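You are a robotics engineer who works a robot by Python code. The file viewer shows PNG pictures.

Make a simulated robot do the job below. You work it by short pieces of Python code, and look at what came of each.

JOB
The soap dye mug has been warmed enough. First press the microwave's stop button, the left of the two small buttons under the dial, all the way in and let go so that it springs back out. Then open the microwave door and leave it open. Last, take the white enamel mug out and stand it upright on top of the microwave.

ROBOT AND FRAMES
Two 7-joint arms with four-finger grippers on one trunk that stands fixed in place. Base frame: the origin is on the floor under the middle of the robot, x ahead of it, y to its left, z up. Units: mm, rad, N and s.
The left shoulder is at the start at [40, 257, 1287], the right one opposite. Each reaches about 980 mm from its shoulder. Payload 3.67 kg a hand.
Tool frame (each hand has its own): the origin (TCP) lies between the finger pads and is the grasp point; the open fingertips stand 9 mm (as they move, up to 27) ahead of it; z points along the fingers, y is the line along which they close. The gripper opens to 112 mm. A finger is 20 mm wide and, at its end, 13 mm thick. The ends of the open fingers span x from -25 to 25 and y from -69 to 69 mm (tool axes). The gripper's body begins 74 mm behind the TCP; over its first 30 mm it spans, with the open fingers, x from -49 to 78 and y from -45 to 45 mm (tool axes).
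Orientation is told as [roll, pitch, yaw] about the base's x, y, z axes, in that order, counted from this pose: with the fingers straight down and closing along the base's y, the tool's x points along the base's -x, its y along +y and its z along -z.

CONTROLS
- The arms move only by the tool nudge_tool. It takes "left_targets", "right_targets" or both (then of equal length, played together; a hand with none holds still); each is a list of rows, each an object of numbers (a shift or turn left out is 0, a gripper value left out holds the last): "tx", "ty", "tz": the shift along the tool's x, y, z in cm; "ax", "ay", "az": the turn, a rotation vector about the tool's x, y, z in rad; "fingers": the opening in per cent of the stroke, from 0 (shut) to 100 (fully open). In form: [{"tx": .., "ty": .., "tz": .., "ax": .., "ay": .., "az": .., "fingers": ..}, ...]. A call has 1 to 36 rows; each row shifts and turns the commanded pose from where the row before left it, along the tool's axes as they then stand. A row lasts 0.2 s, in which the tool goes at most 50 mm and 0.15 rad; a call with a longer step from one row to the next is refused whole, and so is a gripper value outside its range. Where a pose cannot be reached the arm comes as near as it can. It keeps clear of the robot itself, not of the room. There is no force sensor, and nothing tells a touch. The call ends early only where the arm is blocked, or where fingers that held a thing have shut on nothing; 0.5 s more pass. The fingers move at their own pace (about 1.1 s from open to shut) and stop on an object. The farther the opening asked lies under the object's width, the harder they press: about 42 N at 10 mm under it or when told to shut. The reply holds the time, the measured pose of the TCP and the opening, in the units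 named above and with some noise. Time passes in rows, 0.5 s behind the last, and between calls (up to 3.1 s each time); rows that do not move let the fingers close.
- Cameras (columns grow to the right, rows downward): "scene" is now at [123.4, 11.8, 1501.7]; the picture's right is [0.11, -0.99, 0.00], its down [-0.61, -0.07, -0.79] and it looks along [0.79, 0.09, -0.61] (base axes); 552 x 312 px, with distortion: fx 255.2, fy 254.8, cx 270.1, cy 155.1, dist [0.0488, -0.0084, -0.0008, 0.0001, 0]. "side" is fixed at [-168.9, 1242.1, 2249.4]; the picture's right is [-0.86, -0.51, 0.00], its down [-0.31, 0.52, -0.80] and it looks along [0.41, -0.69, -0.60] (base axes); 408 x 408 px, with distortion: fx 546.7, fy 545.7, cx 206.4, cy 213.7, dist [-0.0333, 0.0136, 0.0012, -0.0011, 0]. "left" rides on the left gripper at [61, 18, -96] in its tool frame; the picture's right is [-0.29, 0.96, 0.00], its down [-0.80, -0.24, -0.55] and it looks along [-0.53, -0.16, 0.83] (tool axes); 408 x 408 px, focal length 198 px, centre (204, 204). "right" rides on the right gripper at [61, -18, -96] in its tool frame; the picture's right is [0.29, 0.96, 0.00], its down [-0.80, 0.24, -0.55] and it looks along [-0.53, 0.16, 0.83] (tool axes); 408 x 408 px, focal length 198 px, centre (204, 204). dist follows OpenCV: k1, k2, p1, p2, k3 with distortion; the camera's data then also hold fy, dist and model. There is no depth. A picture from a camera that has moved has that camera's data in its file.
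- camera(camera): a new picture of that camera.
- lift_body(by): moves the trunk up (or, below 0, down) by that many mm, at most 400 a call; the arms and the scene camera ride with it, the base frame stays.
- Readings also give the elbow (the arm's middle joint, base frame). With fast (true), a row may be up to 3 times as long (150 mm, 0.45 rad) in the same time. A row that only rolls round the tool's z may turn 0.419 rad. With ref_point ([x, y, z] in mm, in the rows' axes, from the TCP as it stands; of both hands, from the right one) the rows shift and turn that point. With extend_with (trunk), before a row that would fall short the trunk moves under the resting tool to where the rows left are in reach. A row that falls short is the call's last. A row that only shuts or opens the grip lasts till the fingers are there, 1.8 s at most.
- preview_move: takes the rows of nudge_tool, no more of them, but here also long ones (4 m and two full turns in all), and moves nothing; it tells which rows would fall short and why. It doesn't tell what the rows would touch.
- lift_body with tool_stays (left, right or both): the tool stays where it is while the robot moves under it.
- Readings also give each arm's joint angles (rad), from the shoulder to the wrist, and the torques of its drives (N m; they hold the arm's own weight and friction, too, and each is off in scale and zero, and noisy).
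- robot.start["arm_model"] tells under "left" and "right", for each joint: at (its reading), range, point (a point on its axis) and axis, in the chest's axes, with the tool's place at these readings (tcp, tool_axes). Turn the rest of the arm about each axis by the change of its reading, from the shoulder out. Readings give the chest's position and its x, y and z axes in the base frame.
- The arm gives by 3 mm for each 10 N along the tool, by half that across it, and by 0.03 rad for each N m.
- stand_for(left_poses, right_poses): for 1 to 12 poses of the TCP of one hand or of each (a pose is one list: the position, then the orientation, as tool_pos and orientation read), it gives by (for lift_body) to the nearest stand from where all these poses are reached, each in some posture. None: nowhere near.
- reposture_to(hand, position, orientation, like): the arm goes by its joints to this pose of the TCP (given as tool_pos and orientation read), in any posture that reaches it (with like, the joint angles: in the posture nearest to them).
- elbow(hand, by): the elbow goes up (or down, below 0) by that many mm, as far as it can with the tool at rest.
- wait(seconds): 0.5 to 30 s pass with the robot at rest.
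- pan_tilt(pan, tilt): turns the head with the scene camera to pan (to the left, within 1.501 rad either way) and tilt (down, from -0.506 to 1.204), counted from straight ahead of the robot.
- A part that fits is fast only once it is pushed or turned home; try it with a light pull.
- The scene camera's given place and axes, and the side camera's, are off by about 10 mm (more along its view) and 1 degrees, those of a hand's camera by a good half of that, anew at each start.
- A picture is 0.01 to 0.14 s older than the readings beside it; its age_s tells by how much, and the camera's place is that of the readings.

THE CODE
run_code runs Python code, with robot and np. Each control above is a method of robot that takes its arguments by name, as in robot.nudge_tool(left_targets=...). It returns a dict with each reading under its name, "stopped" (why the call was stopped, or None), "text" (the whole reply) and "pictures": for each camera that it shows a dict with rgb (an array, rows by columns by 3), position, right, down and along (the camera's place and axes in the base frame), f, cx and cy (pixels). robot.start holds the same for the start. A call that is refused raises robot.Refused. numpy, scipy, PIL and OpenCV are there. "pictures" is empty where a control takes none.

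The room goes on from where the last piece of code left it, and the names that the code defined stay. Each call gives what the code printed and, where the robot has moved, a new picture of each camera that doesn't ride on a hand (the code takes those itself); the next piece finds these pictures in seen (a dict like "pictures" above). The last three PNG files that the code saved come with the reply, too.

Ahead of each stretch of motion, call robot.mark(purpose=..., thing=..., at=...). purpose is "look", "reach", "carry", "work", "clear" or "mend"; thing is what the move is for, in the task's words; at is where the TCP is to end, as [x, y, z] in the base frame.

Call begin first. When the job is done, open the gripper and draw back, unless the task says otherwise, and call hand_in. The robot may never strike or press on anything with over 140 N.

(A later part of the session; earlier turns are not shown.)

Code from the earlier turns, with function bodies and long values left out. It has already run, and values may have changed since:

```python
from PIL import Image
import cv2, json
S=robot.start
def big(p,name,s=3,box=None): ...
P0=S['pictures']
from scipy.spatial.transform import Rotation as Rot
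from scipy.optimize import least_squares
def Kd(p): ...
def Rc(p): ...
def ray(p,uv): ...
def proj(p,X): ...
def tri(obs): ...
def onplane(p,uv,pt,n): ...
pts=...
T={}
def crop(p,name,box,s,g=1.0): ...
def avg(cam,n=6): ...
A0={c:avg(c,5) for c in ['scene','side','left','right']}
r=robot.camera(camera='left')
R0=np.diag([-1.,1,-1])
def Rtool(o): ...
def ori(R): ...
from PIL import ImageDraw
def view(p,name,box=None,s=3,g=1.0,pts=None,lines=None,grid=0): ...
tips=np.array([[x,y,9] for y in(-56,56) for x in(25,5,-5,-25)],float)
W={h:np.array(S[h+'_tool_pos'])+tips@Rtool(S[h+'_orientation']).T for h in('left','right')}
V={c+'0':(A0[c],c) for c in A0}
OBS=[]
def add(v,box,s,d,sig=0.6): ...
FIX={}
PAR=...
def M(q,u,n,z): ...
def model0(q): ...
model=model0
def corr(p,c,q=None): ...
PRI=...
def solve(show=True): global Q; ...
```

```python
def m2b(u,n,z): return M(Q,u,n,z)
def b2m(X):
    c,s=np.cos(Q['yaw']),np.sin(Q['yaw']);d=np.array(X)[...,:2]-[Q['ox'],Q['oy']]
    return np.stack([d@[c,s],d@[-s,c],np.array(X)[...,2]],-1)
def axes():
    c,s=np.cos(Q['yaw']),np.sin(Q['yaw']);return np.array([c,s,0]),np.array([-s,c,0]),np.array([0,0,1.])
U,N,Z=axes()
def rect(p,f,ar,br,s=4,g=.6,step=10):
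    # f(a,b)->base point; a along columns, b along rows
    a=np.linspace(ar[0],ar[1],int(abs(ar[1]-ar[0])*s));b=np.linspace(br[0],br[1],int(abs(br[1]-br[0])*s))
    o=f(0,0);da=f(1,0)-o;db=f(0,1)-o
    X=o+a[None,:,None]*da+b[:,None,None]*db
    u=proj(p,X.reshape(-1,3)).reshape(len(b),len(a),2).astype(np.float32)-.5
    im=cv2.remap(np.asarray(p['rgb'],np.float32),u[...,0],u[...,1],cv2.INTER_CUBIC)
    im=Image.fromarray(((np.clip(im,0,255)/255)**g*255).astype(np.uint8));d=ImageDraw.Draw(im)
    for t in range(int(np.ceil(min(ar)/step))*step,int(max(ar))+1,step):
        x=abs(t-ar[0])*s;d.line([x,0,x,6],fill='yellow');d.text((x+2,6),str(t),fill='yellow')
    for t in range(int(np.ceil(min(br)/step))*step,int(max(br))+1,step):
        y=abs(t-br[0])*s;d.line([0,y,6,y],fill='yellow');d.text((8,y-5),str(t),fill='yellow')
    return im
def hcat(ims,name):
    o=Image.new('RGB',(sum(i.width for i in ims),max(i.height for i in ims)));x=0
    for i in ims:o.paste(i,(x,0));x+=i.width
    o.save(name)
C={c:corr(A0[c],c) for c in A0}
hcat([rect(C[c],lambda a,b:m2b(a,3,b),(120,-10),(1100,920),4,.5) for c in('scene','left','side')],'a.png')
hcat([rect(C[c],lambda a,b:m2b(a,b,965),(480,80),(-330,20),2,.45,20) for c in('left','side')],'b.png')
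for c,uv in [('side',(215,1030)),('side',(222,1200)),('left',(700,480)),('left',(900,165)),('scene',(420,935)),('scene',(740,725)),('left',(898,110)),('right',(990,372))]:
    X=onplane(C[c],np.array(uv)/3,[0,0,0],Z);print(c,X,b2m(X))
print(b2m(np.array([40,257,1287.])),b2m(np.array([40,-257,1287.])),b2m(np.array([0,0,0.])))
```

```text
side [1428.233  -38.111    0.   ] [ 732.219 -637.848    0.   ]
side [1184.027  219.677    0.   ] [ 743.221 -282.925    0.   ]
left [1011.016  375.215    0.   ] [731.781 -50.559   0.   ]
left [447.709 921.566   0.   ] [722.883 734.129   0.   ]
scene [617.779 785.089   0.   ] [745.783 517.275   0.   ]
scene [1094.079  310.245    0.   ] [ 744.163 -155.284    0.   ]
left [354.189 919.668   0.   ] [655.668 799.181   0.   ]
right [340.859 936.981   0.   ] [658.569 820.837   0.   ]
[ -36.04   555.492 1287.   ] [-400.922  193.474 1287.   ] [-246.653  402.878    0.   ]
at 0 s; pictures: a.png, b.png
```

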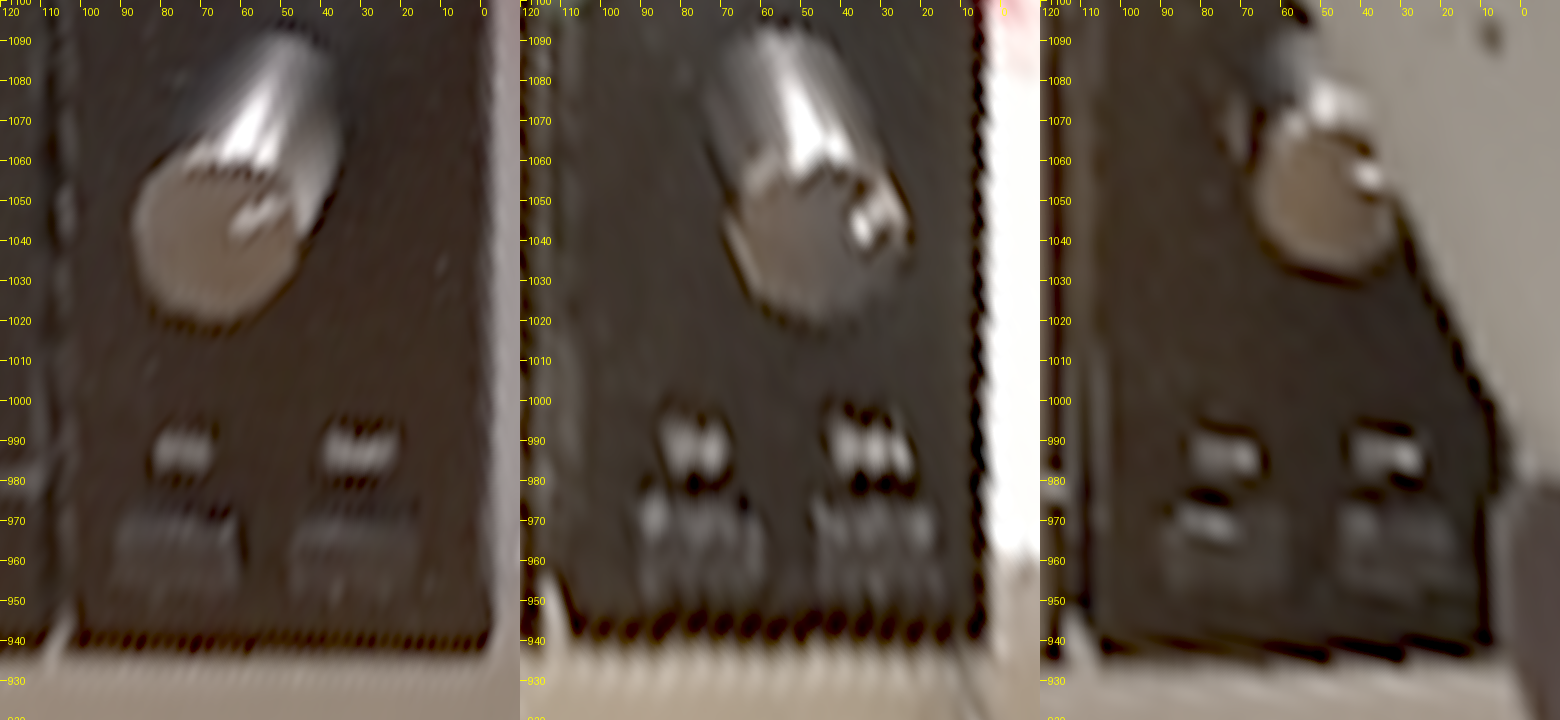

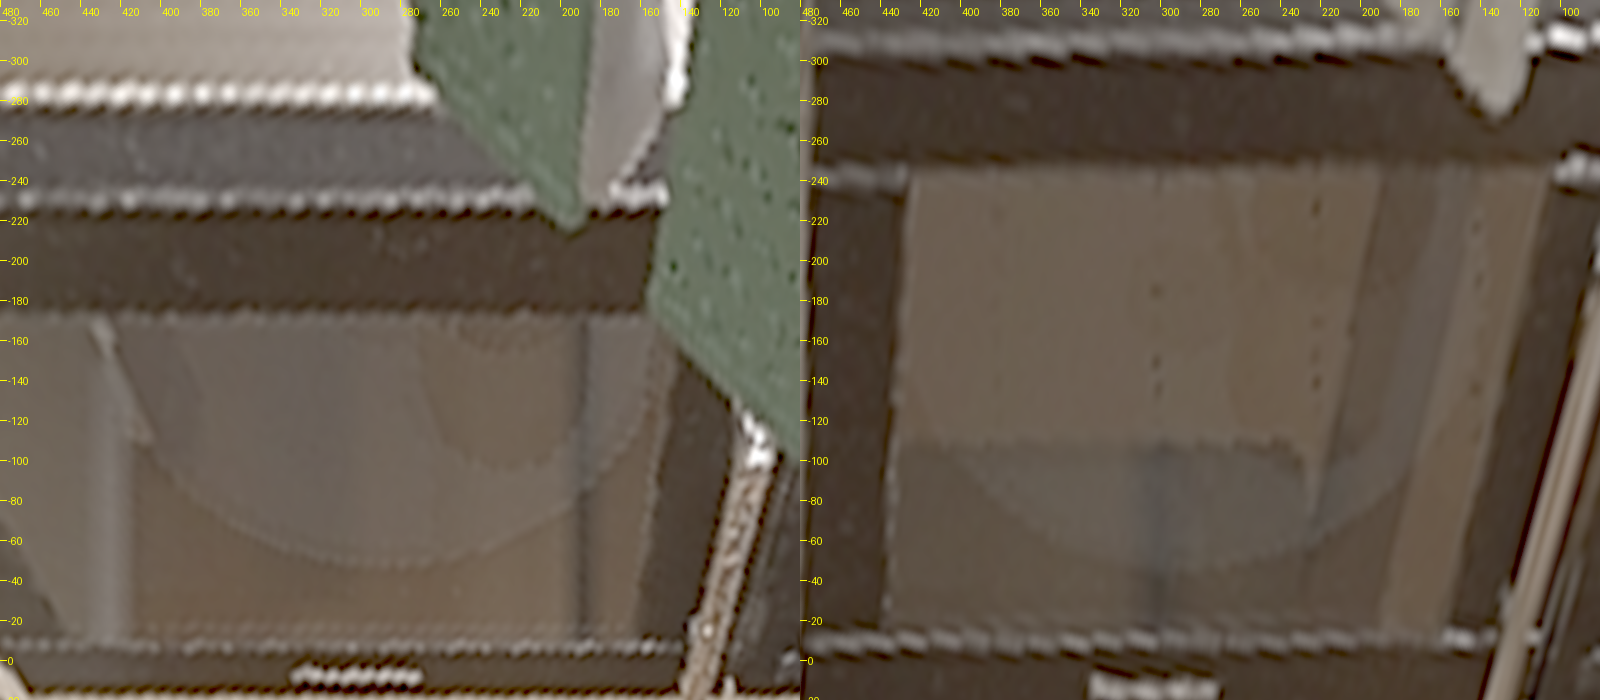

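```python
AM=S['arm_model']['left']; LIM=np.array(AM['range'])
last=S
def fk(qj,st=None):
    st=st or last
    Rch=np.array(st['chest axes']).T;pc=np.array(st['chest position'])
    R=np.eye(3);t=np.zeros(3);P=[];AX=[]
    for i in range(7):
        a=np.array(AM['axis'][i]);a/=np.linalg.norm(a);p=np.array(AM['point'][i])
        P.append(pc+Rch@(R@p+t));AX.append(Rch@R@a)
        Ri=Rot.from_rotvec(a*(qj[i]-AM['at'][i])).as_matrix()
        t=R@(p-Ri@p)+t;R=R@Ri
    return pc+Rch@(R@np.array(AM['tcp'])+t),Rch@R@np.array(AM['tool_axes']).T,np.array(P),np.array(AX)
print(fk(S['left_joint angles'])[:3])
def RH(rel,tilt):
    # rel: heading relative to straight into the microwave (deg, + = ccw), tilt down (deg); camera on top
    h=Q['yaw']-np.pi/2+np.radians(rel);t=np.radians(tilt)
    f=np.array([np.cos(h),np.sin(h),0]);z=f*np.cos(t)-Z*np.sin(t);x=f*np.sin(t)+Z*np.cos(t)
    return np.array([x,np.cross(z,x),z]).T
def ik(p,R,q0,w=1.0):
    def f(q):
        a,b,_,_=fk(q);return np.r_[a-p,300*Rot.from_matrix(b@R.T).as_rotvec(),w*(q-q0)]
    s=least_squares(f,np.clip(q0,LIM[:,0]+.03,LIM[:,1]-.03),bounds=(LIM[:,0]+.02,LIM[:,1]-.02))
    return s.x,np.linalg.norm(s.fun[:6])
q0=np.array(S['left_joint angles'])
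ppre=m2b(75,110,965);Rpre=RH(0,25)
print(ppre,ori(Rpre))
rng=np.random.default_rng(0);sol=[]
for i in range(40):
    q,e=ik(ppre,Rpre,rng.uniform(LIM[:,0],LIM[:,1]) if i else q0)
    if e<1: sol.append((np.abs(q-q0).max(),q,fk(q)[2][3]))
for s in sorted(sol,key=lambda s:s[0]):print(round(s[0],2),s[1],s[2].round())
```

```text
(array([ 419.046,  277.159, 1466.276]), array([[-1.   , -0.   ,  0.003],
       [-0.   ,  1.   , -0.001],
       [-0.003, -0.001, -1.   ]]), array([[  39.332,  180.515, 1286.832],
       [  39.302,  256.015, 1286.871],
       [  52.362,  330.238, 1360.62 ],
       [ 108.067,  486.949, 1544.736],
       [ 211.824,  434.112, 1606.628],
       [ 418.316,  277.283, 1687.781],
       [ 418.55 ,  277.203, 1632.78 ]]))
[434.456  22.059 965.   ] [0.    1.134 2.36 ]
2.33 [-0.275  0.458 -0.456  2.347  0.43  -0.746  2.982] [-20. 399. 970.]
2.65 [ 1.116  1.013 -1.852  2.348  2.842  0.658  1.455] [ 226.  538. 1186.]
2.65 [ 1.12   1.013 -1.855  2.348  2.842  0.658  1.457] [ 226.  538. 1186.]
2.65 [ 1.12   1.013 -1.855  2.348  2.842  0.658  1.457] [ 226.  538. 1186.]
2.65 [ 1.12   1.013 -1.855  2.348  2.842  0.658  1.457] [ 226.  538. 1186.]
2.69 [-0.533 -0.328 -0.194  2.347  0.507 -1.103  2.152] [-101.  137.  986.]
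2.72 [ 0.62   1.022 -1.354  2.347 -0.12  -0.608 -2.074] [ 167.  539. 1120.]
2.95 [ 0.368  0.973 -1.102  2.347 -0.006 -0.599 -2.303] [ 133.  530. 1085.]
3.34 [ 0.048  0.827 -0.781  2.347  0.183 -0.619 -2.689] [  74.  499. 1033.]
3.34 [ 1.809  0.661 -2.546  2.347 -0.504 -0.867 -1.001] [ 326.  458. 1329.]
5.07 [-0.429  0.081 -0.3    2.348 -2.624  0.915 -0.599] [-79. 275. 955.]
5.07 [-0.426  0.093 -0.304  2.348 -2.625  0.91  -0.587] [-77. 279. 955.]
5.09 [-0.543 -0.381 -0.183  2.348 -2.642  1.127 -1.037] [-101.  120.  993.]
5.23 [-0.186  0.599 -0.546  2.348 -2.781  0.691  0.043] [ 11. 440. 987.]
5.29 [-0.108  0.692 -0.624  2.348 -2.842  0.658  0.195] [  35.  466. 1003.]
5.29 [-0.108  0.693 -0.624  2.348 -2.842  0.658  0.196] [  35.  466. 1003.]
5.29 [-0.108  0.693 -0.624  2.348 -2.842  0.658  0.196] [  35.  466. 1003.]
5.29 [-0.108  0.692 -0.624  2.348 -2.842  0.658  0.195] [  35.  466. 1003.]
5.29 [-0.108  0.693 -0.624  2.348 -2.842  0.658  0.196] [  35.  466. 1003.]
at 0 s; pictures: none, as the robot has not moved
```

```python
HG=np.array([474.,-12.])
def doorpt(u,n,a,hg=None):
    hg=HG if hg is None else hg
    a=np.radians(a);d=np.array([u,n])-hg
    return hg+np.array([d[0]*np.cos(a)+d[1]*np.sin(a),-d[0]*np.sin(a)+d[1]*np.cos(a)])
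seq=[('btn',m2b(75,35,950),RH(0,25)),('preh',m2b(136,110,1060),RH(0,5)),('h',m2b(136,42,1060),RH(0,0))]
for a in(20,40,60,75,90): seq.append(('d%d'%a,m2b(*doorpt(136,42,a),1060),RH(-a*.3,0)))
seq+=[('back',m2b(480,420,1060),RH(-25,0)),('mid',m2b(330,300,1060),RH(-10,10)),('pre',m2b(228,80,1040),RH(0,15)),('mug',m2b(228,-137,1010),RH(0,15)),('out',m2b(228,80,1040),RH(0,15)),('up',m2b(228,80,1280),RH(0,15)),('top',m2b(228,-120,1245),RH(0,15))]
for qs in([1.116,1.013,-1.852,2.348,-0.3,-0.658,-1.68],[0.62,1.022,-1.354,2.347,-0.12,-0.608,-2.074]):
    q=np.array(qs);print()
    for n,p,R in seq:
        q,e=ik(p,R,q);P=fk(q)[2];print(n,round(e,1),q,b2m(P[3]).round(),b2m(P[5]).round())
qt=np.array([0.62,1.022,-1.354,2.347,-0.12,-0.608,-2.074])
for t in np.linspace(0,1,11):
    p,R,P,_=fk(q0+(qt-q0)*t);print(round(t,1),p.round(),R[:,2],P[3].round(),P[5].round())
```

```text
btn 0.0 [ 1.145  0.798 -1.82   2.148 -0.211 -0.662 -1.682] [ 295.  546. 1169.] [  75.  236. 1044.]
preh 0.0 [ 1.016  1.201 -1.653  2.351 -0.912 -0.484 -1.158] [ 280.  684. 1202.] [ 136.  331. 1079.]
h 0.0 [ 1.003  0.988 -1.607  2.176 -0.972 -0.525 -1.102] [ 289.  618. 1167.] [ 136.  264. 1060.]
d20 0.0 [ 1.078  1.363 -1.742  2.285 -1.726 -0.433 -0.35 ] [ 265.  730. 1233.] [ 198.  375. 1060.]
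d40 0.0 [ 1.039  1.611 -1.684  2.16  -2.552 -0.625  0.509] [ 223.  794. 1274.] [ 296.  463. 1060.]
d60 0.0 [ 1.06   1.61  -1.635  1.826 -2.838 -0.97   0.872] [ 223.  793. 1276.] [ 420.  518. 1060.]
d75 0.0 [ 1.64   1.439 -2.213  1.453 -2.842 -1.251  0.969] [ 259.  747. 1272.] [ 523.  533. 1060.]
d90 0.0 [ 1.484  1.132 -2.167  0.905 -2.722 -1.587  1.031] [ 301.  650. 1254.] [ 629.  523. 1060.]
back 0.0 [ 1.713  1.435 -2.355  1.211 -2.842 -1.54   0.983] [ 259.  747. 1274.] [ 574.  621. 1060.]
mid 0.0 [ 0.823  1.733 -1.382  2.045 -2.842 -0.656  0.893] [ 202.  814. 1308.] [ 368.  515. 1098.]
pre 0.0 [ 0.633  1.134 -1.06   2.145 -2.842  0.218  0.801] [ 262.  689. 1156.] [ 228.  294. 1097.]
mug 0.0 [ 0.971  0.538 -1.298  1.522 -2.75   0.235  0.701] [ 260.  474. 1115.] [ 228.   77. 1067.]
out 0.0 [ 0.633  1.134 -1.06   2.145 -2.842  0.218  0.801] [ 262.  689. 1156.] [ 228.  294. 1097.]
up 0.0 [ 1.071  1.188 -0.896  2.277 -2.014  0.586  0.436] [ 290.  675. 1230.] [ 228.  294. 1337.]
top 0.0 [ 1.188  0.599 -1.071  1.75  -2.258  0.626  0.406] [ 291.  473. 1187.] [ 228.   94. 1302.]

btn 0.0 [ 0.712  0.807 -1.381  2.148 -0.038 -0.628 -2.126] [ 253.  592. 1089.] [  75.  236. 1044.]
preh 0.0 [ 0.17   1.057 -0.774  2.351 -0.404 -0.262 -1.905] [ 211.  724. 1101.] [ 136.  331. 1079.]
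h 0.0 [ 0.295  0.828 -0.855  2.176 -0.441 -0.235 -1.957] [ 201.  659. 1048.] [ 136.  264. 1060.]
d20 0.0 [-0.207  1.054 -0.347  2.284 -0.354  0.125 -1.97 ] [ 170.  772. 1101.] [ 198.  375. 1060.]
d40 0.0 [-0.627  1.104  0.185  2.159 -0.323  0.567 -1.886] [ 142.  824. 1144.] [ 296.  463. 1060.]
d60 0.0 [-0.541  1.185  0.233  1.825 -0.251  0.961 -1.851] [ 169.  813. 1163.] [ 420.  518. 1060.]
d75 0.0 [-0.064  1.143 -0.055  1.452 -0.363  1.265 -1.741] [ 205.  764. 1138.] [ 524.  533. 1060.]
d90 0.0 [ 0.527  0.948 -0.305  0.903 -0.606  1.629 -1.672] [ 256.  658. 1118.] [ 629.  523. 1060.]
back 0.0 [-0.04   1.08   0.1    1.21  -0.48   1.584 -1.692] [ 202.  757. 1123.] [ 574.  621. 1060.]
mid 0.0 [-0.568  0.909  0.429  2.044 -0.868  0.849 -1.351] [ 105.  817. 1098.] [ 368.  515. 1098.]
pre 0.0 [-0.056  0.309 -0.123  2.145 -2.17   0.857 -0.587] [ 45. 619. 950.] [ 228.  294. 1097.]
mug 0.0 [ 0.384 -0.019 -0.334  1.522 -2.373  0.718 -0.643] [ 63. 430. 973.] [ 228.   77. 1067.]
out 0.0 [-0.065  0.231 -0.088  2.145 -2.185  0.915 -0.638] [ 25. 603. 943.] [ 228.  294. 1097.]
up 0.0 [ 0.458  0.254 -0.073  2.277 -2.263  1.372 -0.137] [150. 488. 996.] [ 228.  294. 1337.]
top 0.0 [ 0.688  0.016 -0.335  1.75  -2.502  1.102 -0.223] [ 133.  377. 1035.] [ 228.   94. 1302.]
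0.0 [ 419.  277. 1466.] [ 0.003 -0.001 -1.   ] [ 108.  487. 1545.] [ 418.  277. 1688.]
0.1 [ 462.  378. 1411.] [ 0.122  0.076 -0.99 ] [  88.  524. 1512.] [ 435.  362. 1631.]
0.2 [ 487.  468. 1343.] [ 0.197  0.17  -0.966] [  72.  555. 1472.] [ 444.  430. 1557.]
0.3 [ 502.  531. 1264.] [ 0.251  0.254 -0.934] [  62.  579. 1426.] [ 447.  475. 1471.]
0.4 [ 515.  560. 1180.] [ 0.311  0.308 -0.899] [  59.  597. 1377.] [ 446.  491. 1379.]
0.5 [ 528.  549. 1098.] [ 0.397  0.315 -0.862] [  62.  606. 1326.] [ 440.  479. 1289.]
0.6 [ 543.  496. 1026.] [ 0.508  0.257 -0.822] [  72.  607. 1276.] [ 430.  439. 1209.]
0.7 [551. 406. 973.] [ 0.627  0.121 -0.769] [  89.  601. 1229.] [ 412.  379. 1143.]
0.8 [543. 286. 944.] [ 0.717 -0.092 -0.691] [ 111.  587. 1186.] [ 384.  307. 1097.]
0.9 [506. 152. 942.] [ 0.734 -0.361 -0.575] [ 137.  566. 1149.] [ 344.  232. 1069.]
1.0 [435.  22. 965.] [ 0.644 -0.638 -0.422] [ 167.  539. 1120.] [ 292.  164. 1058.]
at 0 s; pictures: none, as the robot has not moved
```

```python
from scipy.spatial.transform import Slerp
from scipy.interpolate import PchipInterpolator,CubicSpline
cmd=[np.array(S['left_tool_pos'],float),Rtool(S['left_orientation'])]
def torows(poses,start=None):
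    p,R=start or cmd;rows=[]
    for w in poses:
        d=R.T@(w[0]-p)/10;a=Rot.from_matrix(R.T@w[1]).as_rotvec()
        r=dict(zip(['tx','ty','tz','ax','ay','az'],map(float,np.r_[d,a])))
        if len(w)>2 and w[2] is not None:r['fingers']=float(w[2])
        rows.append(r);p,R=w[0],w[1]
    return rows
def path(wps,v=35,w=0.11,start=None,ease=True):
    # smooth path through waypoints (p,R)
    wps=[tuple(start or cmd)]+[tuple(x[:2]) for x in wps]
    Rs=Rot.from_matrix([x[1] for x in wps]);Ps=np.array([x[0] for x in wps])
    t=np.r_[0,np.cumsum([max(np.linalg.norm(Ps[i+1]-Ps[i])/v,(Rs[i].inv()*Rs[i+1]).magnitude()/w,1e-3) for i in range(len(Ps)-1)])]
    f=PchipInterpolator(t,b2m(Ps));sl=Slerp(t,Rs)
    n=int(np.ceil(t[-1]))+(2 if ease else 0);k=np.ones(n)
    if ease:
        k[0]=k[-1]=.4
        if n>3:k[1]=k[-2]=.75
    ts=np.minimum(np.cumsum(k)/k.sum()*t[-1],t[-1])
    return [[m2b(*f(x)),sl(x).as_matrix(),None] for x in ts]
def report(r):
    global last
    last=r
    p=np.array(r['left_tool_pos']);R=Rtool(r['left_orientation'])
    print('stopped',r['stopped'],'| m',b2m(p).round(1),'err',(b2m(p)-b2m(cmd[0])).round(1),'rot err',Rot.from_matrix(cmd[1].T@R).as_rotvec(),'open',r['left_opening'])
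    print(' q',r['left_joint angles'],'tau',r['left_joint torques'],'elbow',r['left_elbow'],'chest',r['chest position'])
def go(poses,**kw):
    r=robot.nudge_tool(left_targets=torows(poses),**kw)
    cmd[0],cmd[1]=np.array(poses[-1][0]),poses[-1][1]
    report(r)
    if r['stopped']: print(r['text'])
    return r
ppre=m2b(75,120,975);Rpre=RH(0,25)
Rmid=Slerp([0,1],Rot.from_matrix([cmd[1],Rpre]))(.55).as_matrix()
pp=path([(m2b(190,230,1150),Rmid),(ppre,Rpre)],w=.12)
q=q0.copy()
for p,R,_ in pp:
    q,e=ik(p,R,q);print(b2m(p).round(),R[:,2],round(e,1),q,fk(q)[2][3].round())
r=robot.preview_move(left_targets=torows(pp));print(r)
```

```text
[ 251.  296. 1451.] [-0.01  -0.026 -1.   ] 0.0 [-0.191  2.346  0.777  1.69   2.451 -1.838  0.683] [ 112.  491. 1540.]
[ 249.  294. 1427.] [-0.025 -0.073 -0.997] 0.0 [-0.192  2.311  0.748  1.74   2.469 -1.785  0.764] [ 111.  501. 1531.]
[ 246.  290. 1397.] [-0.04  -0.137 -0.99 ] 0.0 [-0.195  2.265  0.709  1.804  2.486 -1.71   0.866] [ 110.  513. 1519.]
[ 242.  286. 1368.] [-0.049 -0.201 -0.978] 0.0 [-0.198  2.22   0.669  1.866  2.497 -1.631  0.963] [ 109.  524. 1506.]
[ 238.  281. 1339.] [-0.051 -0.266 -0.963] 0.0 [-0.202  2.175  0.628  1.925  2.501 -1.548  1.056] [ 108.  535. 1492.]
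[ 233.  275. 1311.] [-0.046 -0.329 -0.943] 0.0 [-0.206  2.13   0.585  1.981  2.499 -1.461  1.146] [ 107.  545. 1479.]
[ 228.  269. 1284.] [-0.035 -0.39  -0.92 ] 0.0 [-0.21   2.086  0.54   2.036  2.491 -1.371  1.232] [ 105.  554. 1464.]
[ 222.  263. 1258.] [-0.018 -0.448 -0.894] 0.0 [-0.215  2.043  0.493  2.088  2.476 -1.277  1.317] [ 104.  562. 1450.]
[ 215.  256. 1233.] [ 0.006 -0.502 -0.865] 0.0 [-0.22   2.002  0.443  2.138  2.456 -1.179  1.399] [ 103.  570. 1436.]
[ 208.  249. 1208.] [ 0.035 -0.553 -0.833] 0.0 [-0.227  1.964  0.391  2.186  2.43  -1.077  1.48 ] [ 101.  576. 1422.]
[ 201.  242. 1185.] [ 0.07  -0.597 -0.799] 0.0 [-0.235  1.931  0.336  2.23   2.401 -0.97   1.559] [ 100.  581. 1410.]
[ 194.  234. 1162.] [ 0.109 -0.637 -0.763] 0.0 [-0.247  1.907  0.281  2.272  2.37  -0.855  1.636] [ 100.  585. 1400.]
[ 187.  227. 1141.] [ 0.153 -0.67  -0.727] 0.0 [-0.268  1.895  0.228  2.31   2.341 -0.73   1.71 ] [ 101.  587. 1393.]
[ 178.  218. 1120.] [ 0.201 -0.696 -0.689] 0.0 [-0.31   1.901  0.19   2.345  2.32  -0.589  1.78 ] [ 106.  586. 1391.]
[ 168.  208. 1099.] [ 0.252 -0.715 -0.652] 0.0 [-0.38   1.931  0.174  2.376  2.311 -0.427  1.846] [ 117.  583. 1395.]
[ 158.  198. 1080.] [ 0.306 -0.727 -0.614] 0.0 [-0.477  1.983  0.183  2.403  2.319 -0.247  1.904] [ 135.  576. 1402.]
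[ 146.  187. 1061.] [ 0.361 -0.732 -0.578] 0.0 [-0.595  2.053  0.212  2.423  2.352 -0.054  1.949] [ 160.  564. 1409.]
[ 134.  175. 1042.] [ 0.417 -0.729 -0.543] 0.0 [-0.727  2.129  0.261  2.436  2.407  0.141  1.978] [ 191.  550. 1410.]
[ 120.  162. 1025.] [ 0.473 -0.718 -0.51 ] 0.0 [-0.87   2.2    0.33   2.441  2.47   0.327  2.001] [ 223.  534. 1402.]
[ 106.  149. 1008.] [ 0.529 -0.7   -0.479] 0.0 [-1.017  2.27   0.411  2.435  2.528  0.505  2.028] [ 256.  517. 1386.]
[ 92. 136. 992.] [ 0.583 -0.675 -0.451] 0.0 [-1.132  2.382  0.466  2.419  2.563  0.695  2.115] [ 291.  488. 1373.]
[ 81. 126. 981.] [ 0.623 -0.652 -0.432] 5.1 [-1.132  2.546  0.439  2.408  2.582  0.855  2.282] [ 322.  442. 1387.]
[ 75. 120. 975.] [ 0.643 -0.638 -0.423] 17.2 [-1.132  2.546  0.45   2.413  2.611  0.862  2.3  ] [ 322.  442. 1387.]
{'stopped': None, 'text': 'left hand would fall short: row 23 (row 23: joint 1, 2 at its end (1 is at the shoulder); short by 8.0 mm and 0.035 rad; another posture of the arm reaches the last pose; with extend_with the robot looks for a place from which the rows are in reach)', 'left hand would fall short': 'row 23 (row 23: joint 1, 2 at its end (1 is at the shoulder); short by 8.0 mm and 0.035 rad; another posture of the arm reaches the last pose; with extend_with the robot looks for a place from which the rows are in reach)', 'pictures': {}}
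at 0 s; pictures: scene, side
```

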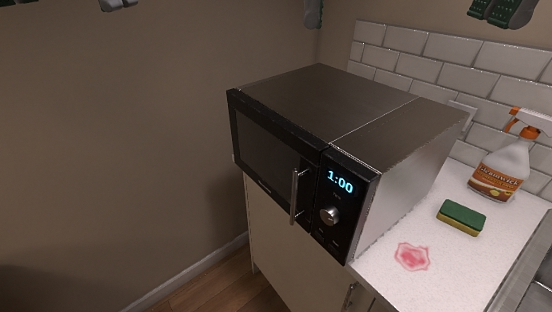

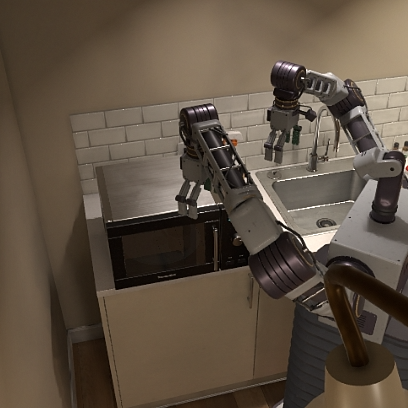

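```python
def jac(q):
    p,R,P,AX=fk(q);return p,R,np.vstack([np.cross(AX,p-P).T/1000,AX.T])
def track(q,poses,start=None,sub=3):
    q=np.array(q,float);out=[];p0,R0_=start or fk(q)[:2]
    for w in poses:
        sl=Slerp([0,1],Rot.from_matrix([R0_,w[1]]))
        n=max(1,int(np.ceil(max(np.linalg.norm(w[0]-p0)/20,Rot.from_matrix(R0_.T@w[1]).magnitude()/.06))))
        for t in np.arange(1,n+1)/n:
            pt=p0+(w[0]-p0)*t;Rt=sl(t).as_matrix()
            for k in range(2):
                p,R,J=jac(q);e=np.r_[(pt-p)/1000,Rot.from_matrix(Rt@R.T).as_rotvec()]
                q=q+J.T@np.linalg.solve(J@J.T+1e-5*np.eye(6),e)
        out.append(q.copy());p0,R0_=w[0],w[1]
    return np.array(out)
def marg(qs): return np.minimum(qs-LIM[:,0],LIM[:,1]-qs).min(0)
pj=[fk(q0+(qt-q0)*t)[:2] for t in np.linspace(0,1,31)[1:]]
qs=track(q0,pj);print('jointline',qs[-1],marg(qs),fk(qs[-1])[2][3])
def reach(bulge,total,tp,n=30):
    out=[];p0=cmd[0]
    rel0=180-np.degrees(Q['yaw']-np.pi/2)
    if total>0: rel0-=360
    for t in np.linspace(0,1,n+1)[1:]:
        out.append([p0+(ppre-p0)*t+4*t*(1-t)*np.array(bulge),RH(rel0*(1-t),90-65*t**tp),None])
    return out
for total in(1,-1):
  for b in([0,0,0],[0,150,0],[80,150,-60],[80,250,-100],[0,100,-150]):
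    for tp in(1,2.5):
        qs=track(q0,reach(b,total,tp));print(total,b,tp,qs[-1],marg(qs).min().round(2),fk(qs[-1])[2][3].round())
```

```text
jointline [-1.33   2.484  0.593  2.347 -0.505 -0.869 -0.998] [-0.178  0.082  1.803  0.166  0.519  0.162  2.004] [ 326.465  456.694 1329.741]
1 [0, 0, 0] 1 [-1.462  2.297  0.738  2.388  2.683  0.784  1.921] -0.31 [ 290.  504. 1290.]
1 [0, 0, 0] 2.5 [-1.213  2.566  0.491  2.388  2.62   0.924  2.266] -0.06 [ 333.  435. 1366.]
1 [0, 150, 0] 1 [-1.284  2.468  0.561  2.388  2.634  0.873  2.152] -0.13 [ 321.  462. 1341.]
1 [0, 150, 0] 2.5 [-1.12   2.738  0.4    2.388  2.613  1.01   2.446] -0.17 [ 348.  383. 1403.]
1 [80, 150, -60] 1 [-1.532  2.25   0.808  2.388  2.705  0.758  1.845] -0.38 [ 279.  515. 1274.]
1 [80, 150, -60] 2.5 [-1.214  2.565  0.492  2.388  2.62   0.924  2.265] -0.06 [ 333.  435. 1366.]
1 [80, 250, -100] 1 [-1.547  2.241  0.823  2.388  2.709  0.753  1.829] -0.4 [ 277.  517. 1270.]
1 [80, 250, -100] 2.5 [-1.195  2.596  0.473  2.388  2.617  0.939  2.298] -0.04 [ 336.  426. 1373.]
1 [0, 100, -150] 1 [-1.505  2.267  0.781  2.388  2.696  0.767  1.873] -0.35 [ 283.  511. 1280.]
1 [0, 100, -150] 2.5 [-1.145  2.687  0.424  2.388  2.613  0.985  2.394] -0.12 [ 344.  399. 1393.]
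-1 [0, 0, 0] 1 [-1.067  2.866  0.348  2.388 -0.522 -1.071 -0.572] -0.31 [ 353.  341. 1425.]
-1 [0, 0, 0] 2.5 [-1.226  2.546  0.505  2.388 -0.519 -0.913 -0.899] -0.1 [ 331.  441. 1361.]
-1 [0, 150, 0] 1 [-1.234  2.534  0.512  2.388 -0.518 -0.907 -0.912] -0.16 [ 329.  444. 1359.]
-1 [0, 150, 0] 2.5 [-1.388  2.357  0.665  2.388 -0.48  -0.815 -1.133] -0.24 [ 302.  490. 1310.]
-1 [80, 150, -60] 1 [-1.207  2.576  0.485  2.388 -0.522 -0.928 -0.865] -0.05 [ 334.  432. 1369.]
-1 [80, 150, -60] 2.5 [-1.386  2.358  0.663  2.388 -0.481 -0.816 -1.131] -0.23 [ 303.  490. 1310.]
-1 [80, 250, -100] 1 [-1.292  2.457  0.569  2.388 -0.505 -0.867 -1.002] -0.14 [ 319.  465. 1339.]
-1 [80, 250, -100] 2.5 [-1.449  2.306  0.725  2.388 -0.462 -0.788 -1.207] -0.3 [ 292.  502. 1293.]
-1 [0, 100, -150] 1 [-1.029  2.975  0.311  2.388 -0.51  -1.123 -0.47 ] -0.41 [ 354.  305. 1440.]
-1 [0, 100, -150] 2.5 [-1.211  2.569  0.489  2.388 -0.522 -0.925 -0.872] -0.06 [ 334.  434. 1367.]
at 0 s; pictures: none, as the robot has not moved
```

```python
def dev(qa,qb):
    ps=np.array([fk(qa+(qb-qa)*t)[0] for t in np.linspace(0,1,21)])
    d=ps[-1]-ps[0];t=np.clip((ps-ps[0])@d/(d@d),0,1)
    return np.linalg.norm(ps-ps[0]-t[:,None]*d,axis=1).max(),b2m(ps)[:,1].min(),ps[:,2].min()
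for (u,n,z,rel,tl) in [(120,200,1050,0,35),(200,260,1100,0,40),(250,300,1150,20,45),(250,300,1100,0,30),(300,300,1150,30,50),(200,250,1150,30,55),(200,250,1100,30,55)]:
    for ql in([0.62,1.022,-1.354,2.347,-0.12,-0.608,-2.074],[0.2,1.1,-.7,2.2,-0.,-0.7,-2.0]):
        q,e=ik(m2b(u,n,z),RH(rel,tl),np.array(ql))
        qs=track(q,[(ppre,Rpre)])
        print((u,n,z,rel,tl),q,fk(q)[2][3].round(),np.round(dev(q0,q)),'->',qs[-1])
```

```text
(120, 200, 1050, 0, 35) [ 0.646  1.365 -1.058  2.493  0.763 -0.559 -2.622] [ 112.  594. 1217.] [ 289.  176. 1029.] -> [ 0.343  1.005 -1.071  2.388  0.01  -0.605 -2.312]
(120, 200, 1050, 0, 35) [ 0.398  1.323 -0.805  2.493  0.798 -0.603 -2.703] [ 102.  591. 1195.] [ 273.  176. 1025.] -> [ 0.146  0.928 -0.874  2.388  0.117 -0.613 -2.525]
(200, 260, 1100, 0, 40) [-0.058  2.123 -0.251  2.493  1.569 -0.089 -2.982] [  81.  559. 1462.] [ 126.  242. 1091.] -> [-1.69   2.173  0.966  2.388 -0.386 -0.713 -1.447]
(200, 260, 1100, 0, 40) [-0.043  2.234 -0.285  2.493  0.182  0.066 -1.553] [  79.  539. 1495.] [ 226.  215. 1097.] -> [-1.538  2.246  0.814  2.388 -0.434 -0.755 -1.304]
(250, 300, 1150, 20, 45) [ 0.937  1.826 -0.881  2.493  1.527 -0.77  -2.796] [  -1.  602. 1342.] [ 150.  287. 1153.] -> [ 0.494  1.041 -1.221  2.388 -0.058 -0.607 -2.176]
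(250, 300, 1150, 20, 45) [ 0.74   1.881 -0.705  2.493  1.56  -0.701 -2.793] [  -2.  597. 1368.] [ 131.  287. 1153.] -> [ 0.331  1.001 -1.058  2.388  0.017 -0.605 -2.324]
(250, 300, 1100, 0, 30) [ 0.538  2.05  -0.952  2.493  0.01   0.164 -1.699] [ -16.  580. 1416.] [ 276.  297. 1100.] -> [-0.042  0.805 -0.688  2.388  0.242 -0.641 -2.786]
(250, 300, 1100, 0, 30) [ 0.494  2.066 -0.918  2.493  0.161  0.166 -1.839] [ -12.  577. 1423.] [ 265.  298. 1100.] -> [ 0.078  0.891 -0.807  2.388  0.159 -0.62  -2.611]
(300, 300, 1150, 30, 50) [ 1.031  1.763 -0.942  2.493  1.328 -0.956 -2.516] [  13.  606. 1324.] [ 163.  298. 1150.] -> [ 0.588  1.055 -1.315  2.388 -0.097 -0.611 -2.099]
(300, 300, 1150, 30, 50) [ 0.654  1.856 -0.597  2.493  1.367 -0.843 -2.483] [  11.  598. 1368.] [ 128.  298. 1150.] -> [ 0.29   0.988 -1.018  2.388  0.037 -0.606 -2.364]
(200, 250, 1150, 30, 55) [ 0.906  1.228 -0.702  2.493  1.206 -1.516 -2.278] [ 163.  580. 1221.] [ 207.  231. 1155.] -> [ 0.356  1.009 -1.084  2.388  0.004 -0.605 -2.299]
(200, 250, 1150, 30, 55) [ 0.688  1.098 -0.474  2.493  1.133 -1.645 -2.333] [ 171.  562. 1171.] [ 206.  231. 1151.] -> [ 0.145  0.928 -0.873  2.388  0.118 -0.613 -2.526]
(200, 250, 1100, 30, 55) [ 0.797  1.255 -0.775  2.493  1.067 -1.404 -2.275] [ 149.  583. 1212.] [ 220.  227. 1100.] -> [ 0.358  1.009 -1.086  2.388  0.003 -0.605 -2.298]
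(200, 250, 1100, 30, 55) [ 0.571  1.149 -0.54   2.493  1.012 -1.508 -2.337] [ 149.  570. 1168.] [ 215.  227. 1098.] -> [ 0.161  0.936 -0.889  2.388  0.108 -0.612 -2.507]
at 0 s; pictures: none, as the robot has not moved
```

```python
res=[]
for u in(200,260,320):
 for n in(190,240):
  for z in(1020,1100):
   for rel,tl in((0,35),(0,50),(25,45),(-15,40)):
    for ql in([0.3,1.1,-.8,2.2,0.3,-0.7,-2.0],):
        q,e=ik(m2b(u,n,z),RH(rel,tl),np.array(ql))
        d=dev(q0,q)
        if e<1 and q[3]<2.42: res.append((d[0],(u,n,z,rel,tl),q,np.round(d)))
for x in sorted(res,key=lambda x:x[0])[:20]: print(x[1],x[2],x[3],fk(x[2])[2][3].round(),track(x[2],[(ppre,Rpre)])[-1])
```

```text
(320, 240, 1100, 25, 45) [ 0.503  1.58  -0.597  2.386  1.059 -0.824 -2.483] [ 176.  240. 1100.] [  70.  608. 1287.] [ 0.214  0.96  -0.942  2.388  0.078 -0.609 -2.445]
(320, 240, 1020, 25, 45) [ 0.402  1.513 -0.715  2.337  0.803 -0.726 -2.396] [ 212.  240. 1020.] [  78.  606. 1258.] [ 0.229  0.966 -0.957  2.388  0.07  -0.608 -2.43 ]
(320, 190, 1100, 25, 45) [ 0.596  1.299 -0.631  2.301  0.963 -1.037 -2.521] [ 216.  190. 1100.] [ 124.  589. 1208.] [ 0.2    0.954 -0.928  2.388  0.086 -0.609 -2.462]
(260, 240, 1100, 0, 35) [-0.036  2.108 -0.32   2.411  0.365  0.055 -1.832] [ 219.  226. 1100.] [  76.  563. 1457.] [-1.621  2.203  0.896  2.388 -0.408 -0.731 -1.384]
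(320, 240, 1100, 0, 35) [-0.121  2.114 -0.27   2.245  0.263  0.185 -1.733] [ 226.  217. 1100.] [  91.  561. 1456.] [-1.615  2.205  0.891  2.388 -0.41  -0.732 -1.379]
(260, 190, 1100, -15, 40) [-0.375  2.285  0.024  2.206  0.249  0.305 -1.698] [ 232.  136. 1100.] [ 154.  521. 1490.] [-1.704  2.167  0.98   2.388 -0.382 -0.71  -1.459]
(260, 240, 1020, 0, 35) [-0.285  1.882 -0.242  2.341  0.339 -0.042 -2.045] [ 233.  235. 1020.] [  97.  593. 1374.] [-1.687  2.174  0.962  2.388 -0.387 -0.714 -1.444]
(320, 240, 1020, 0, 35) [-0.383  1.934 -0.151  2.181  0.245  0.102 -1.907] [ 235.  223. 1020.] [ 114.  586. 1387.] [-1.702  2.168  0.977  2.388 -0.383 -0.711 -1.458]
(320, 190, 1100, -15, 40) [-0.443  2.275  0.04   2.036  0.21   0.432 -1.688] [ 241.  130. 1100.] [ 166.  523. 1479.] [-1.729  2.158  1.004  2.388 -0.374 -0.705 -1.481]
(200, 190, 1020, 0, 50) [ 0.509  1.272 -0.77   2.387  1.051 -0.919 -2.877] [ 241.  190. 1020.] [ 120.  585. 1189.] [ 0.135  0.923 -0.863  2.388  0.124 -0.614 -2.539]
(320, 190, 1020, 25, 45) [ 0.502  1.284 -0.748  2.255  0.775 -0.894 -2.464] [ 243.  190. 1020.] [ 118.  587. 1193.] [ 0.224  0.964 -0.952  2.388  0.072 -0.608 -2.434]
(260, 240, 1100, -15, 40) [-0.17   2.221 -0.197  2.277  0.13   0.356 -1.675] [ 244.  179. 1100.] [ 106.  540. 1486.] [-1.641  2.193  0.917  2.388 -0.402 -0.725 -1.403]
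(200, 240, 1020, -15, 40) [-0.415  2.09  -0.115  2.378  0.219  0.106 -1.933] [ 246.  198. 1020.] [ 138.  563. 1431.] [-1.752  2.15   1.028  2.388 -0.367 -0.7   -1.5  ]
(260, 240, 1020, -15, 40) [-0.44   2.099 -0.102  2.222  0.147  0.25  -1.857] [ 253.  187. 1020.] [ 142.  561. 1431.] [-1.75   2.151  1.025  2.388 -0.368 -0.7   -1.498]
(320, 240, 1100, -15, 40) [-0.255  2.194 -0.15   2.102  0.089  0.476 -1.66 ] [ 254.  173. 1100.] [ 121.  544. 1473.] [-1.655  2.187  0.93   2.388 -0.398 -0.722 -1.416]
(320, 240, 1020, -15, 40) [-0.512  2.103 -0.047  2.051  0.125  0.385 -1.833] [ 259.  177. 1020.] [ 154.  560. 1425.] [-1.785  2.14   1.06   2.388 -0.356 -0.693 -1.528]
(260, 190, 1020, 25, 45) [ 0.472  1.254 -0.772  2.387  0.638 -0.993 -2.329] [ 259.  190. 1020.] [ 119.  583. 1181.] [ 0.255  0.976 -0.983  2.388  0.055 -0.607 -2.401]
(200, 190, 1020, 0, 35) [ 0.433  1.425 -0.855  2.413  0.828 -0.471 -2.732] [ 262.  190. 1019.] [  90.  600. 1228.] [ 0.181  0.945 -0.909  2.388  0.096 -0.611 -2.483]
(260, 190, 1020, 0, 50) [ 1.279  1.38  -1.536  2.252  1.264 -0.718 -2.982] [ 262.  190. 1020.] [ 134.  595. 1260.] [ 0.74   1.069 -1.466  2.388 -0.154 -0.619 -1.983]
(260, 190, 1020, 0, 35) [ 1.04   1.471 -1.426  2.276  1.141 -0.359 -2.982] [ 269.  190. 1020.] [  99.  603. 1257.] [ 0.589  1.055 -1.316  2.388 -0.097 -0.611 -2.098]
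at 0 s; pictures: none, as the robot has not moved
```

```python
def ikz(p,R,q0,ez):
    def f(q):
        a,b,P,_=fk(q);return np.r_[a-p,300*Rot.from_matrix(b@R.T).as_rotvec(),.3*(P[3][2]-ez),.5*(q-q0)]
    s=least_squares(f,np.clip(q0,LIM[:,0]+.03,LIM[:,1]-.03),bounds=(LIM[:,0]+.02,LIM[:,1]-.02))
    return s.x,np.linalg.norm(s.fun[:6])
for c in[(320,240,1100,25,45),(340,250,1120,28,45),(330,240,1120,25,48)]:
  for ez in(1250,1200,1150,1100):
    q,e=ikz(m2b(*c[:3]),RH(*c[3:]),np.array([0.3,1.4,-0.4,2.38,1.0,-1.0,-2.5]),ez)
    qs=track(q,path([(ppre,Rpre)],start=fk(q)[:2]))
    print(c,ez,round(e,1),q,np.round(dev(q0,q)),fk(q)[2][3].round(),qs[-1],marg(qs).min().round(2))
```

```text
(320, 240, 1100, 25, 45) 1250 0.0 [-0.13   1.471  0.063  2.386  1.046 -0.908 -2.546] [ 127.  240. 1100.] [  67.  606. 1250.] [-0.025  0.819 -0.704  2.388  0.229 -0.637 -2.759] 0.03
(320, 240, 1100, 25, 45) 1200 0.0 [-0.081  1.323  0.052  2.386  1.019 -1.022 -2.629] [ 136.  240. 1100.] [  65.  597. 1200.] [-0.066  0.785 -0.664  2.388  0.259 -0.647 -2.824] 0.03
(320, 240, 1100, 25, 45) 1150 0.0 [-0.053  1.17   0.064  2.386  0.981 -1.138 -2.714] [ 145.  240. 1100.] [  64.  580. 1150.] [-0.117  0.735 -0.613  2.388  0.298 -0.662 -2.912] 0.03
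(320, 240, 1100, 25, 45) 1100 0.0 [-0.027  1.005  0.083  2.386  0.931 -1.26  -2.805] [ 154.  240. 1099.] [  66.  554. 1100.] [-0.177  0.665 -0.553  2.388  0.345 -0.686 -3.027] -0.03
(340, 250, 1120, 28, 45) 1250 0.0 [-0.269  1.462  0.268  2.366  1.092 -0.955 -2.555] [  99.  250. 1120.] [  61.  606. 1250.] [-1.545  2.242  0.821  2.388 -0.432 -0.753 -1.311] -0.39
(340, 250, 1120, 28, 45) 1200 0.0 [-0.102  1.316  0.142  2.366  1.056 -1.073 -2.63 ] [ 119.  250. 1120.] [  62.  597. 1200.] [-0.066  0.784 -0.664  2.388  0.259 -0.647 -2.825] 0.02
(340, 250, 1120, 28, 45) 1150 0.0 [-0.039  1.163  0.124  2.366  1.01  -1.192 -2.709] [ 132.  250. 1120.] [  66.  580. 1150.] [-0.123  0.729 -0.608  2.388  0.302 -0.664 -2.923] 0.02
(340, 250, 1120, 28, 45) 1100 0.0 [ 0.005  0.998  0.129  2.366  0.952 -1.316 -2.796] [ 143.  250. 1119.] [  72.  554. 1100.] [-0.185  0.655 -0.546  2.388  0.351 -0.69  -3.043] -0.04
(330, 240, 1120, 25, 48) 1250 0.0 [ 0.198  1.462 -0.176  2.343  1.163 -1.008 -2.611] [ 140.  240. 1120.] [  79.  605. 1250.] [-0.003  0.837 -0.727  2.388  0.213 -0.633 -2.725] 0.03
(330, 240, 1120, 25, 48) 1200 0.0 [ 0.108  1.314 -0.045  2.343  1.116 -1.129 -2.675] [ 140.  240. 1120.] [  81.  596. 1200.] [-0.066  0.784 -0.663  2.388  0.26  -0.647 -2.825] 0.03
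(330, 240, 1120, 25, 48) 1150 0.0 [ 0.099  1.158  0.007  2.343  1.061 -1.253 -2.744] [ 148.  240. 1120.] [  85.  578. 1150.] [-0.124  0.727 -0.606  2.388  0.303 -0.665 -2.925] 0.03
(330, 240, 1120, 25, 48) 1100 0.0 [ 0.108  0.99   0.046  2.343  0.994 -1.382 -2.825] [ 158.  240. 1119.] [  92.  551. 1100.] [-0.189  0.65  -0.542  2.388  0.355 -0.692 -3.051] -0.05
at 0 s; pictures: none, as the robot has not moved
```

```python
X,r=tri([(C['left'],np.array((1190,103))/3),(C['right'],np.array((1203,543))/3)]);print(X,b2m(X),r)
for c,uv in[('right',(1200,0)),('left',(1090,0))]:
    Y=onplane(C[c],np.array(uv)/3,X,Z);print(Y,b2m(Y))
view(A0['right'],'a.png',(300,0,408,220),5,.5)
view(A0['left'],'b.png',(270,0,408,120),6,.5)
```

```text
[435.051 894.637 778.237] [694.852 724.148 778.237] [0.7, 0.7]
[-26.911 418.294 778.237] [ 31.335 716.592 778.237]
[326.56  785.473 778.237] [540.945 724.278 778.237]
at 0 s; pictures: a.png, b.png
```

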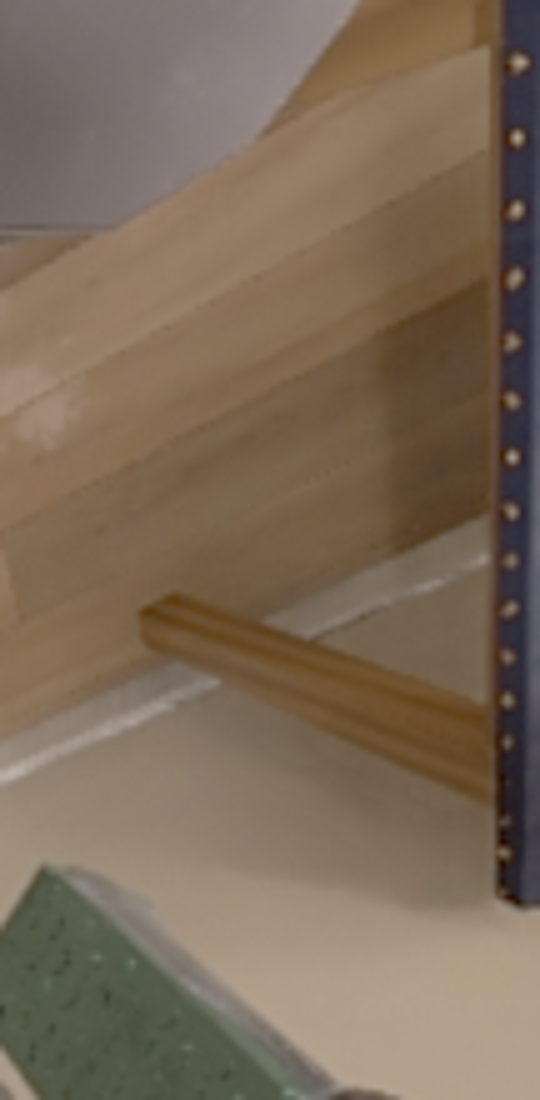

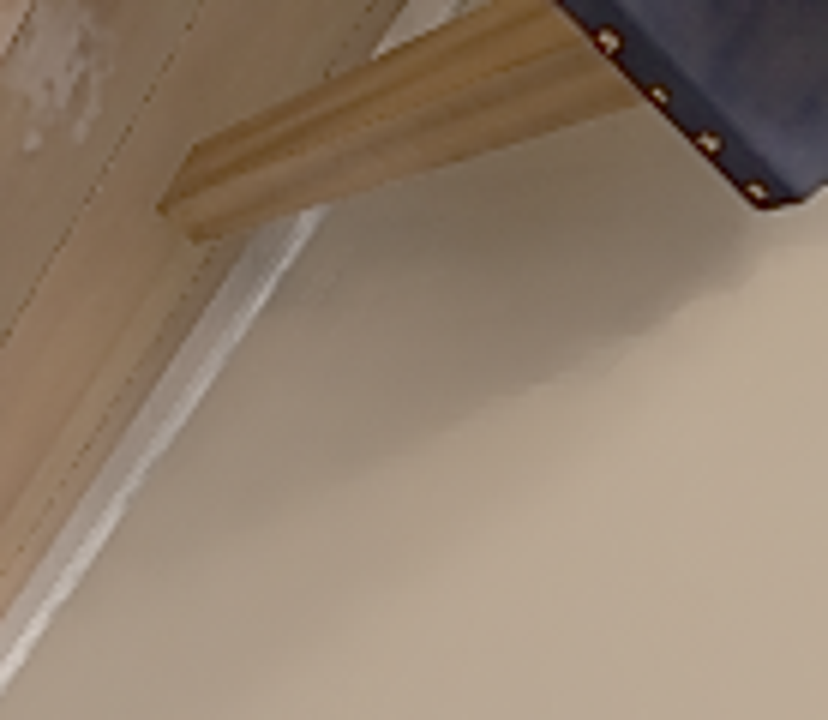

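```python
robot.mark(purpose="look",thing="room for the left arm beside the microwave door",at=list(map(float,cmd[0])))
r=robot.pan_tilt(pan=1.3,tilt=0.65);print(r['text'])
PT=r['pictures'].get('scene') or robot.camera(camera='scene')['pictures']['scene']
view(corr(PT,'scene'),'a.png',None,3,.7,lines=[[m2b(695,724,790),m2b(0,724,790)],[m2b(695,900,790),m2b(0,900,790)]])
```

```text
clock: 1.8
left_tool_pos: [425.5, 279.1, 1463.1]
left_orientation: [-0.003, 0.002, 0.001]
left_opening: 112.2
left_joint angles: [-0.176, 2.361, 0.796, 1.674, 2.447, -1.871, 0.649]
left_joint torques: [9.06, 7.77, 6.83, -11.55, 0.04, 0.03, 0.0]
left_elbow: [108.9, 486.7, 1544.5]
right_tool_pos: [348.1, -52.5, 1469.0]
right_orientation: [0.0, 0.001, 0.0]
right_opening: 111.9
right_joint angles: [2.278, 0.51, -1.309, 1.702, -0.806, 2.009, -1.684]
right_joint torques: [16.76, 0.02, 8.36, -7.08, -0.11, 0.06, -0.07]
right_elbow: [280.4, -402.7, 1500.8]
trunk travel left (down, up): [-407.0, 106.0]
chest position: [3.9, 0.5, 1285.8]
chest axes: [[1.0, 0.0, -0.0035], [0.0, 1.0, -0.0009], [0.0035, 0.0009, 1.0]]
head pan, tilt: [1.3, 0.649]
at 2 s; pictures: scene, side, a.png
```

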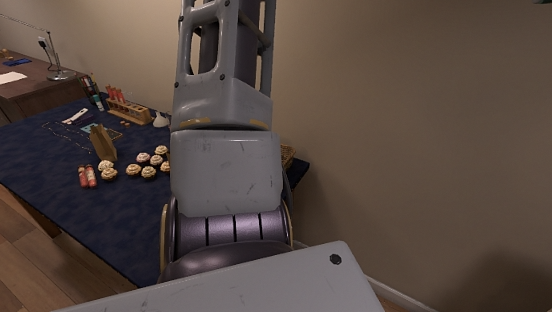

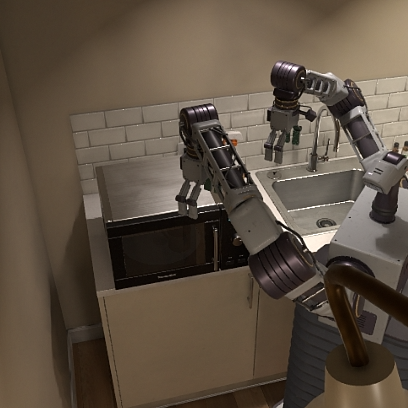

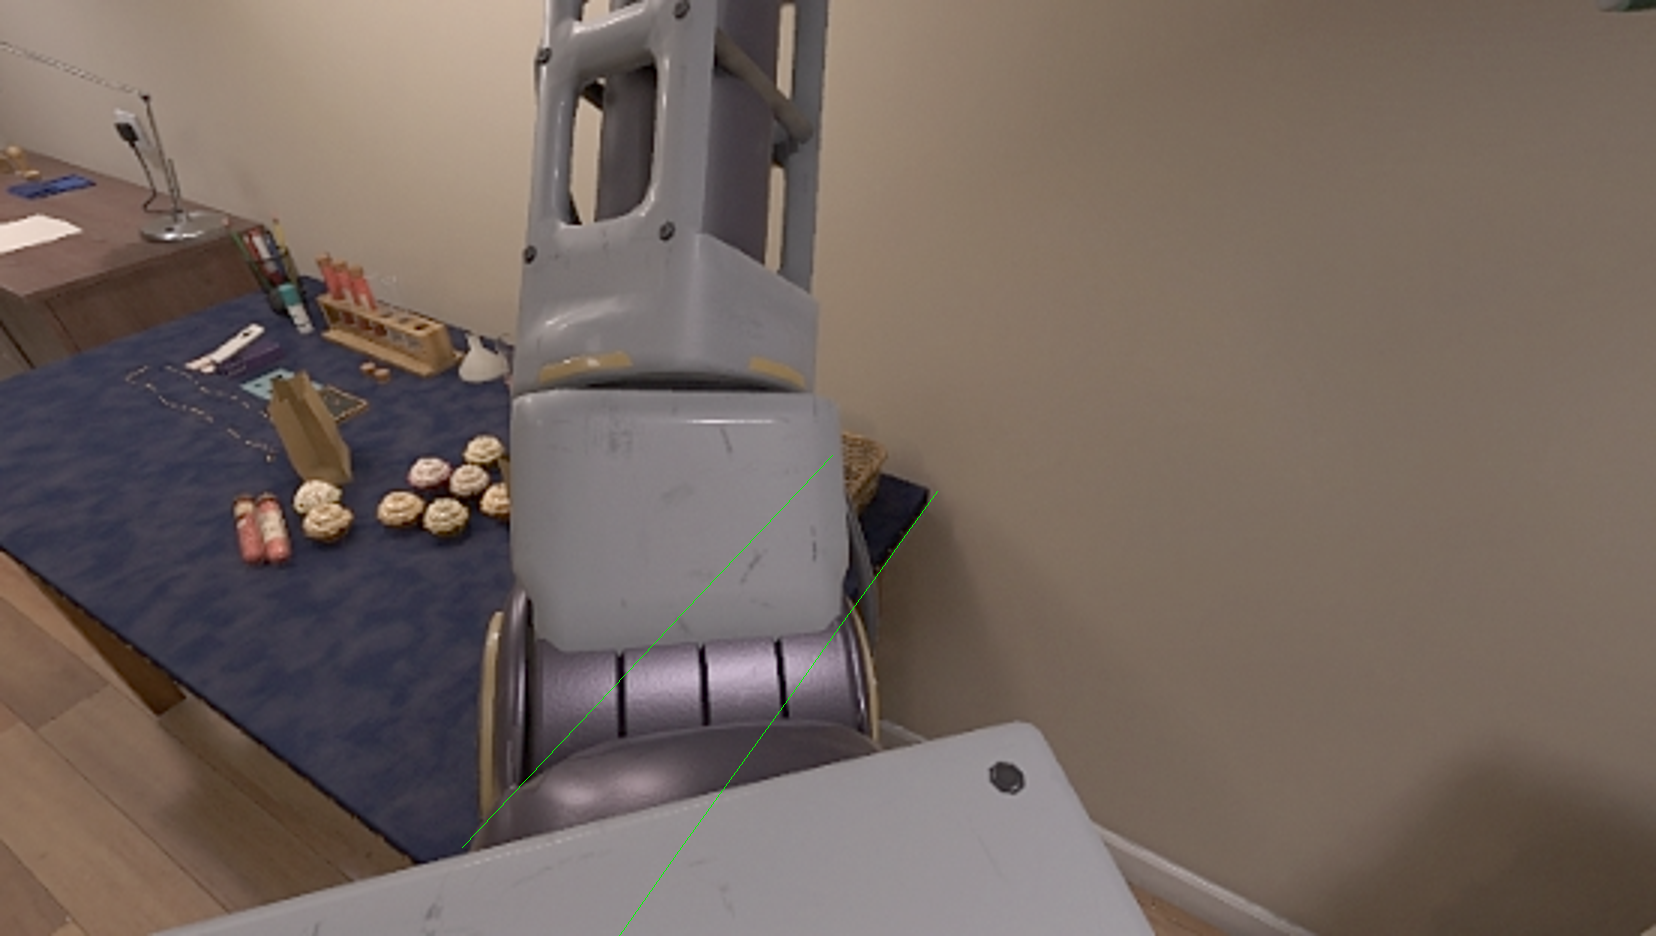

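```python
robot.mark(purpose="look",thing="microwave",at=list(map(float,cmd[0])))
r=robot.pan_tilt(pan=0.25,tilt=0.65)
p1,R1=m2b(330,240,1120),RH(25,48)
ql,e=ik(p1,R1,np.array([0.55,1.46,-0.53,2.343,1.18,-1.02,-2.62]));print(ql,dev(q0,ql))
robot.mark(purpose="reach",thing="microwave's stop button",at=list(map(float,ppre)))
r=robot.reposture_to(hand='left',position=list(map(float,p1)),orientation=list(map(float,ori(R1))),like=list(map(float,ql)))
cmd[0],cmd[1]=p1,R1;report(r);print(r['clock'])
L1=avg('left',3);view(L1,'a.png',None,3,.6)
pp=path([(ppre,Rpre)],w=.12)
print(robot.preview_move(left_targets=torows(pp))['text'])
```

```text
[ 0.536  1.53  -0.533  2.343  1.184 -0.948 -2.581] (np.float64(164.70240422463263), np.float64(239.99910311481747), np.float64(1120.0001986726468))
stopped None | m [ 330.4  239.8 1119.2] err [ 0.4 -0.2 -0.8] rot err [ 0.002 -0.003  0.002] open 112.2
 q [0.476, 1.538, -0.471, 2.36, 1.175, -0.951, -2.564] tau [8.07, 11.44, 10.27, 0.34, -0.26, 1.24, -0.08] elbow [77.7, 609.1, 1276.2] chest [4.6, 1.2, 1288.0]
10.7
every row is in reach
at 11 s; pictures: scene, side, a.png
```

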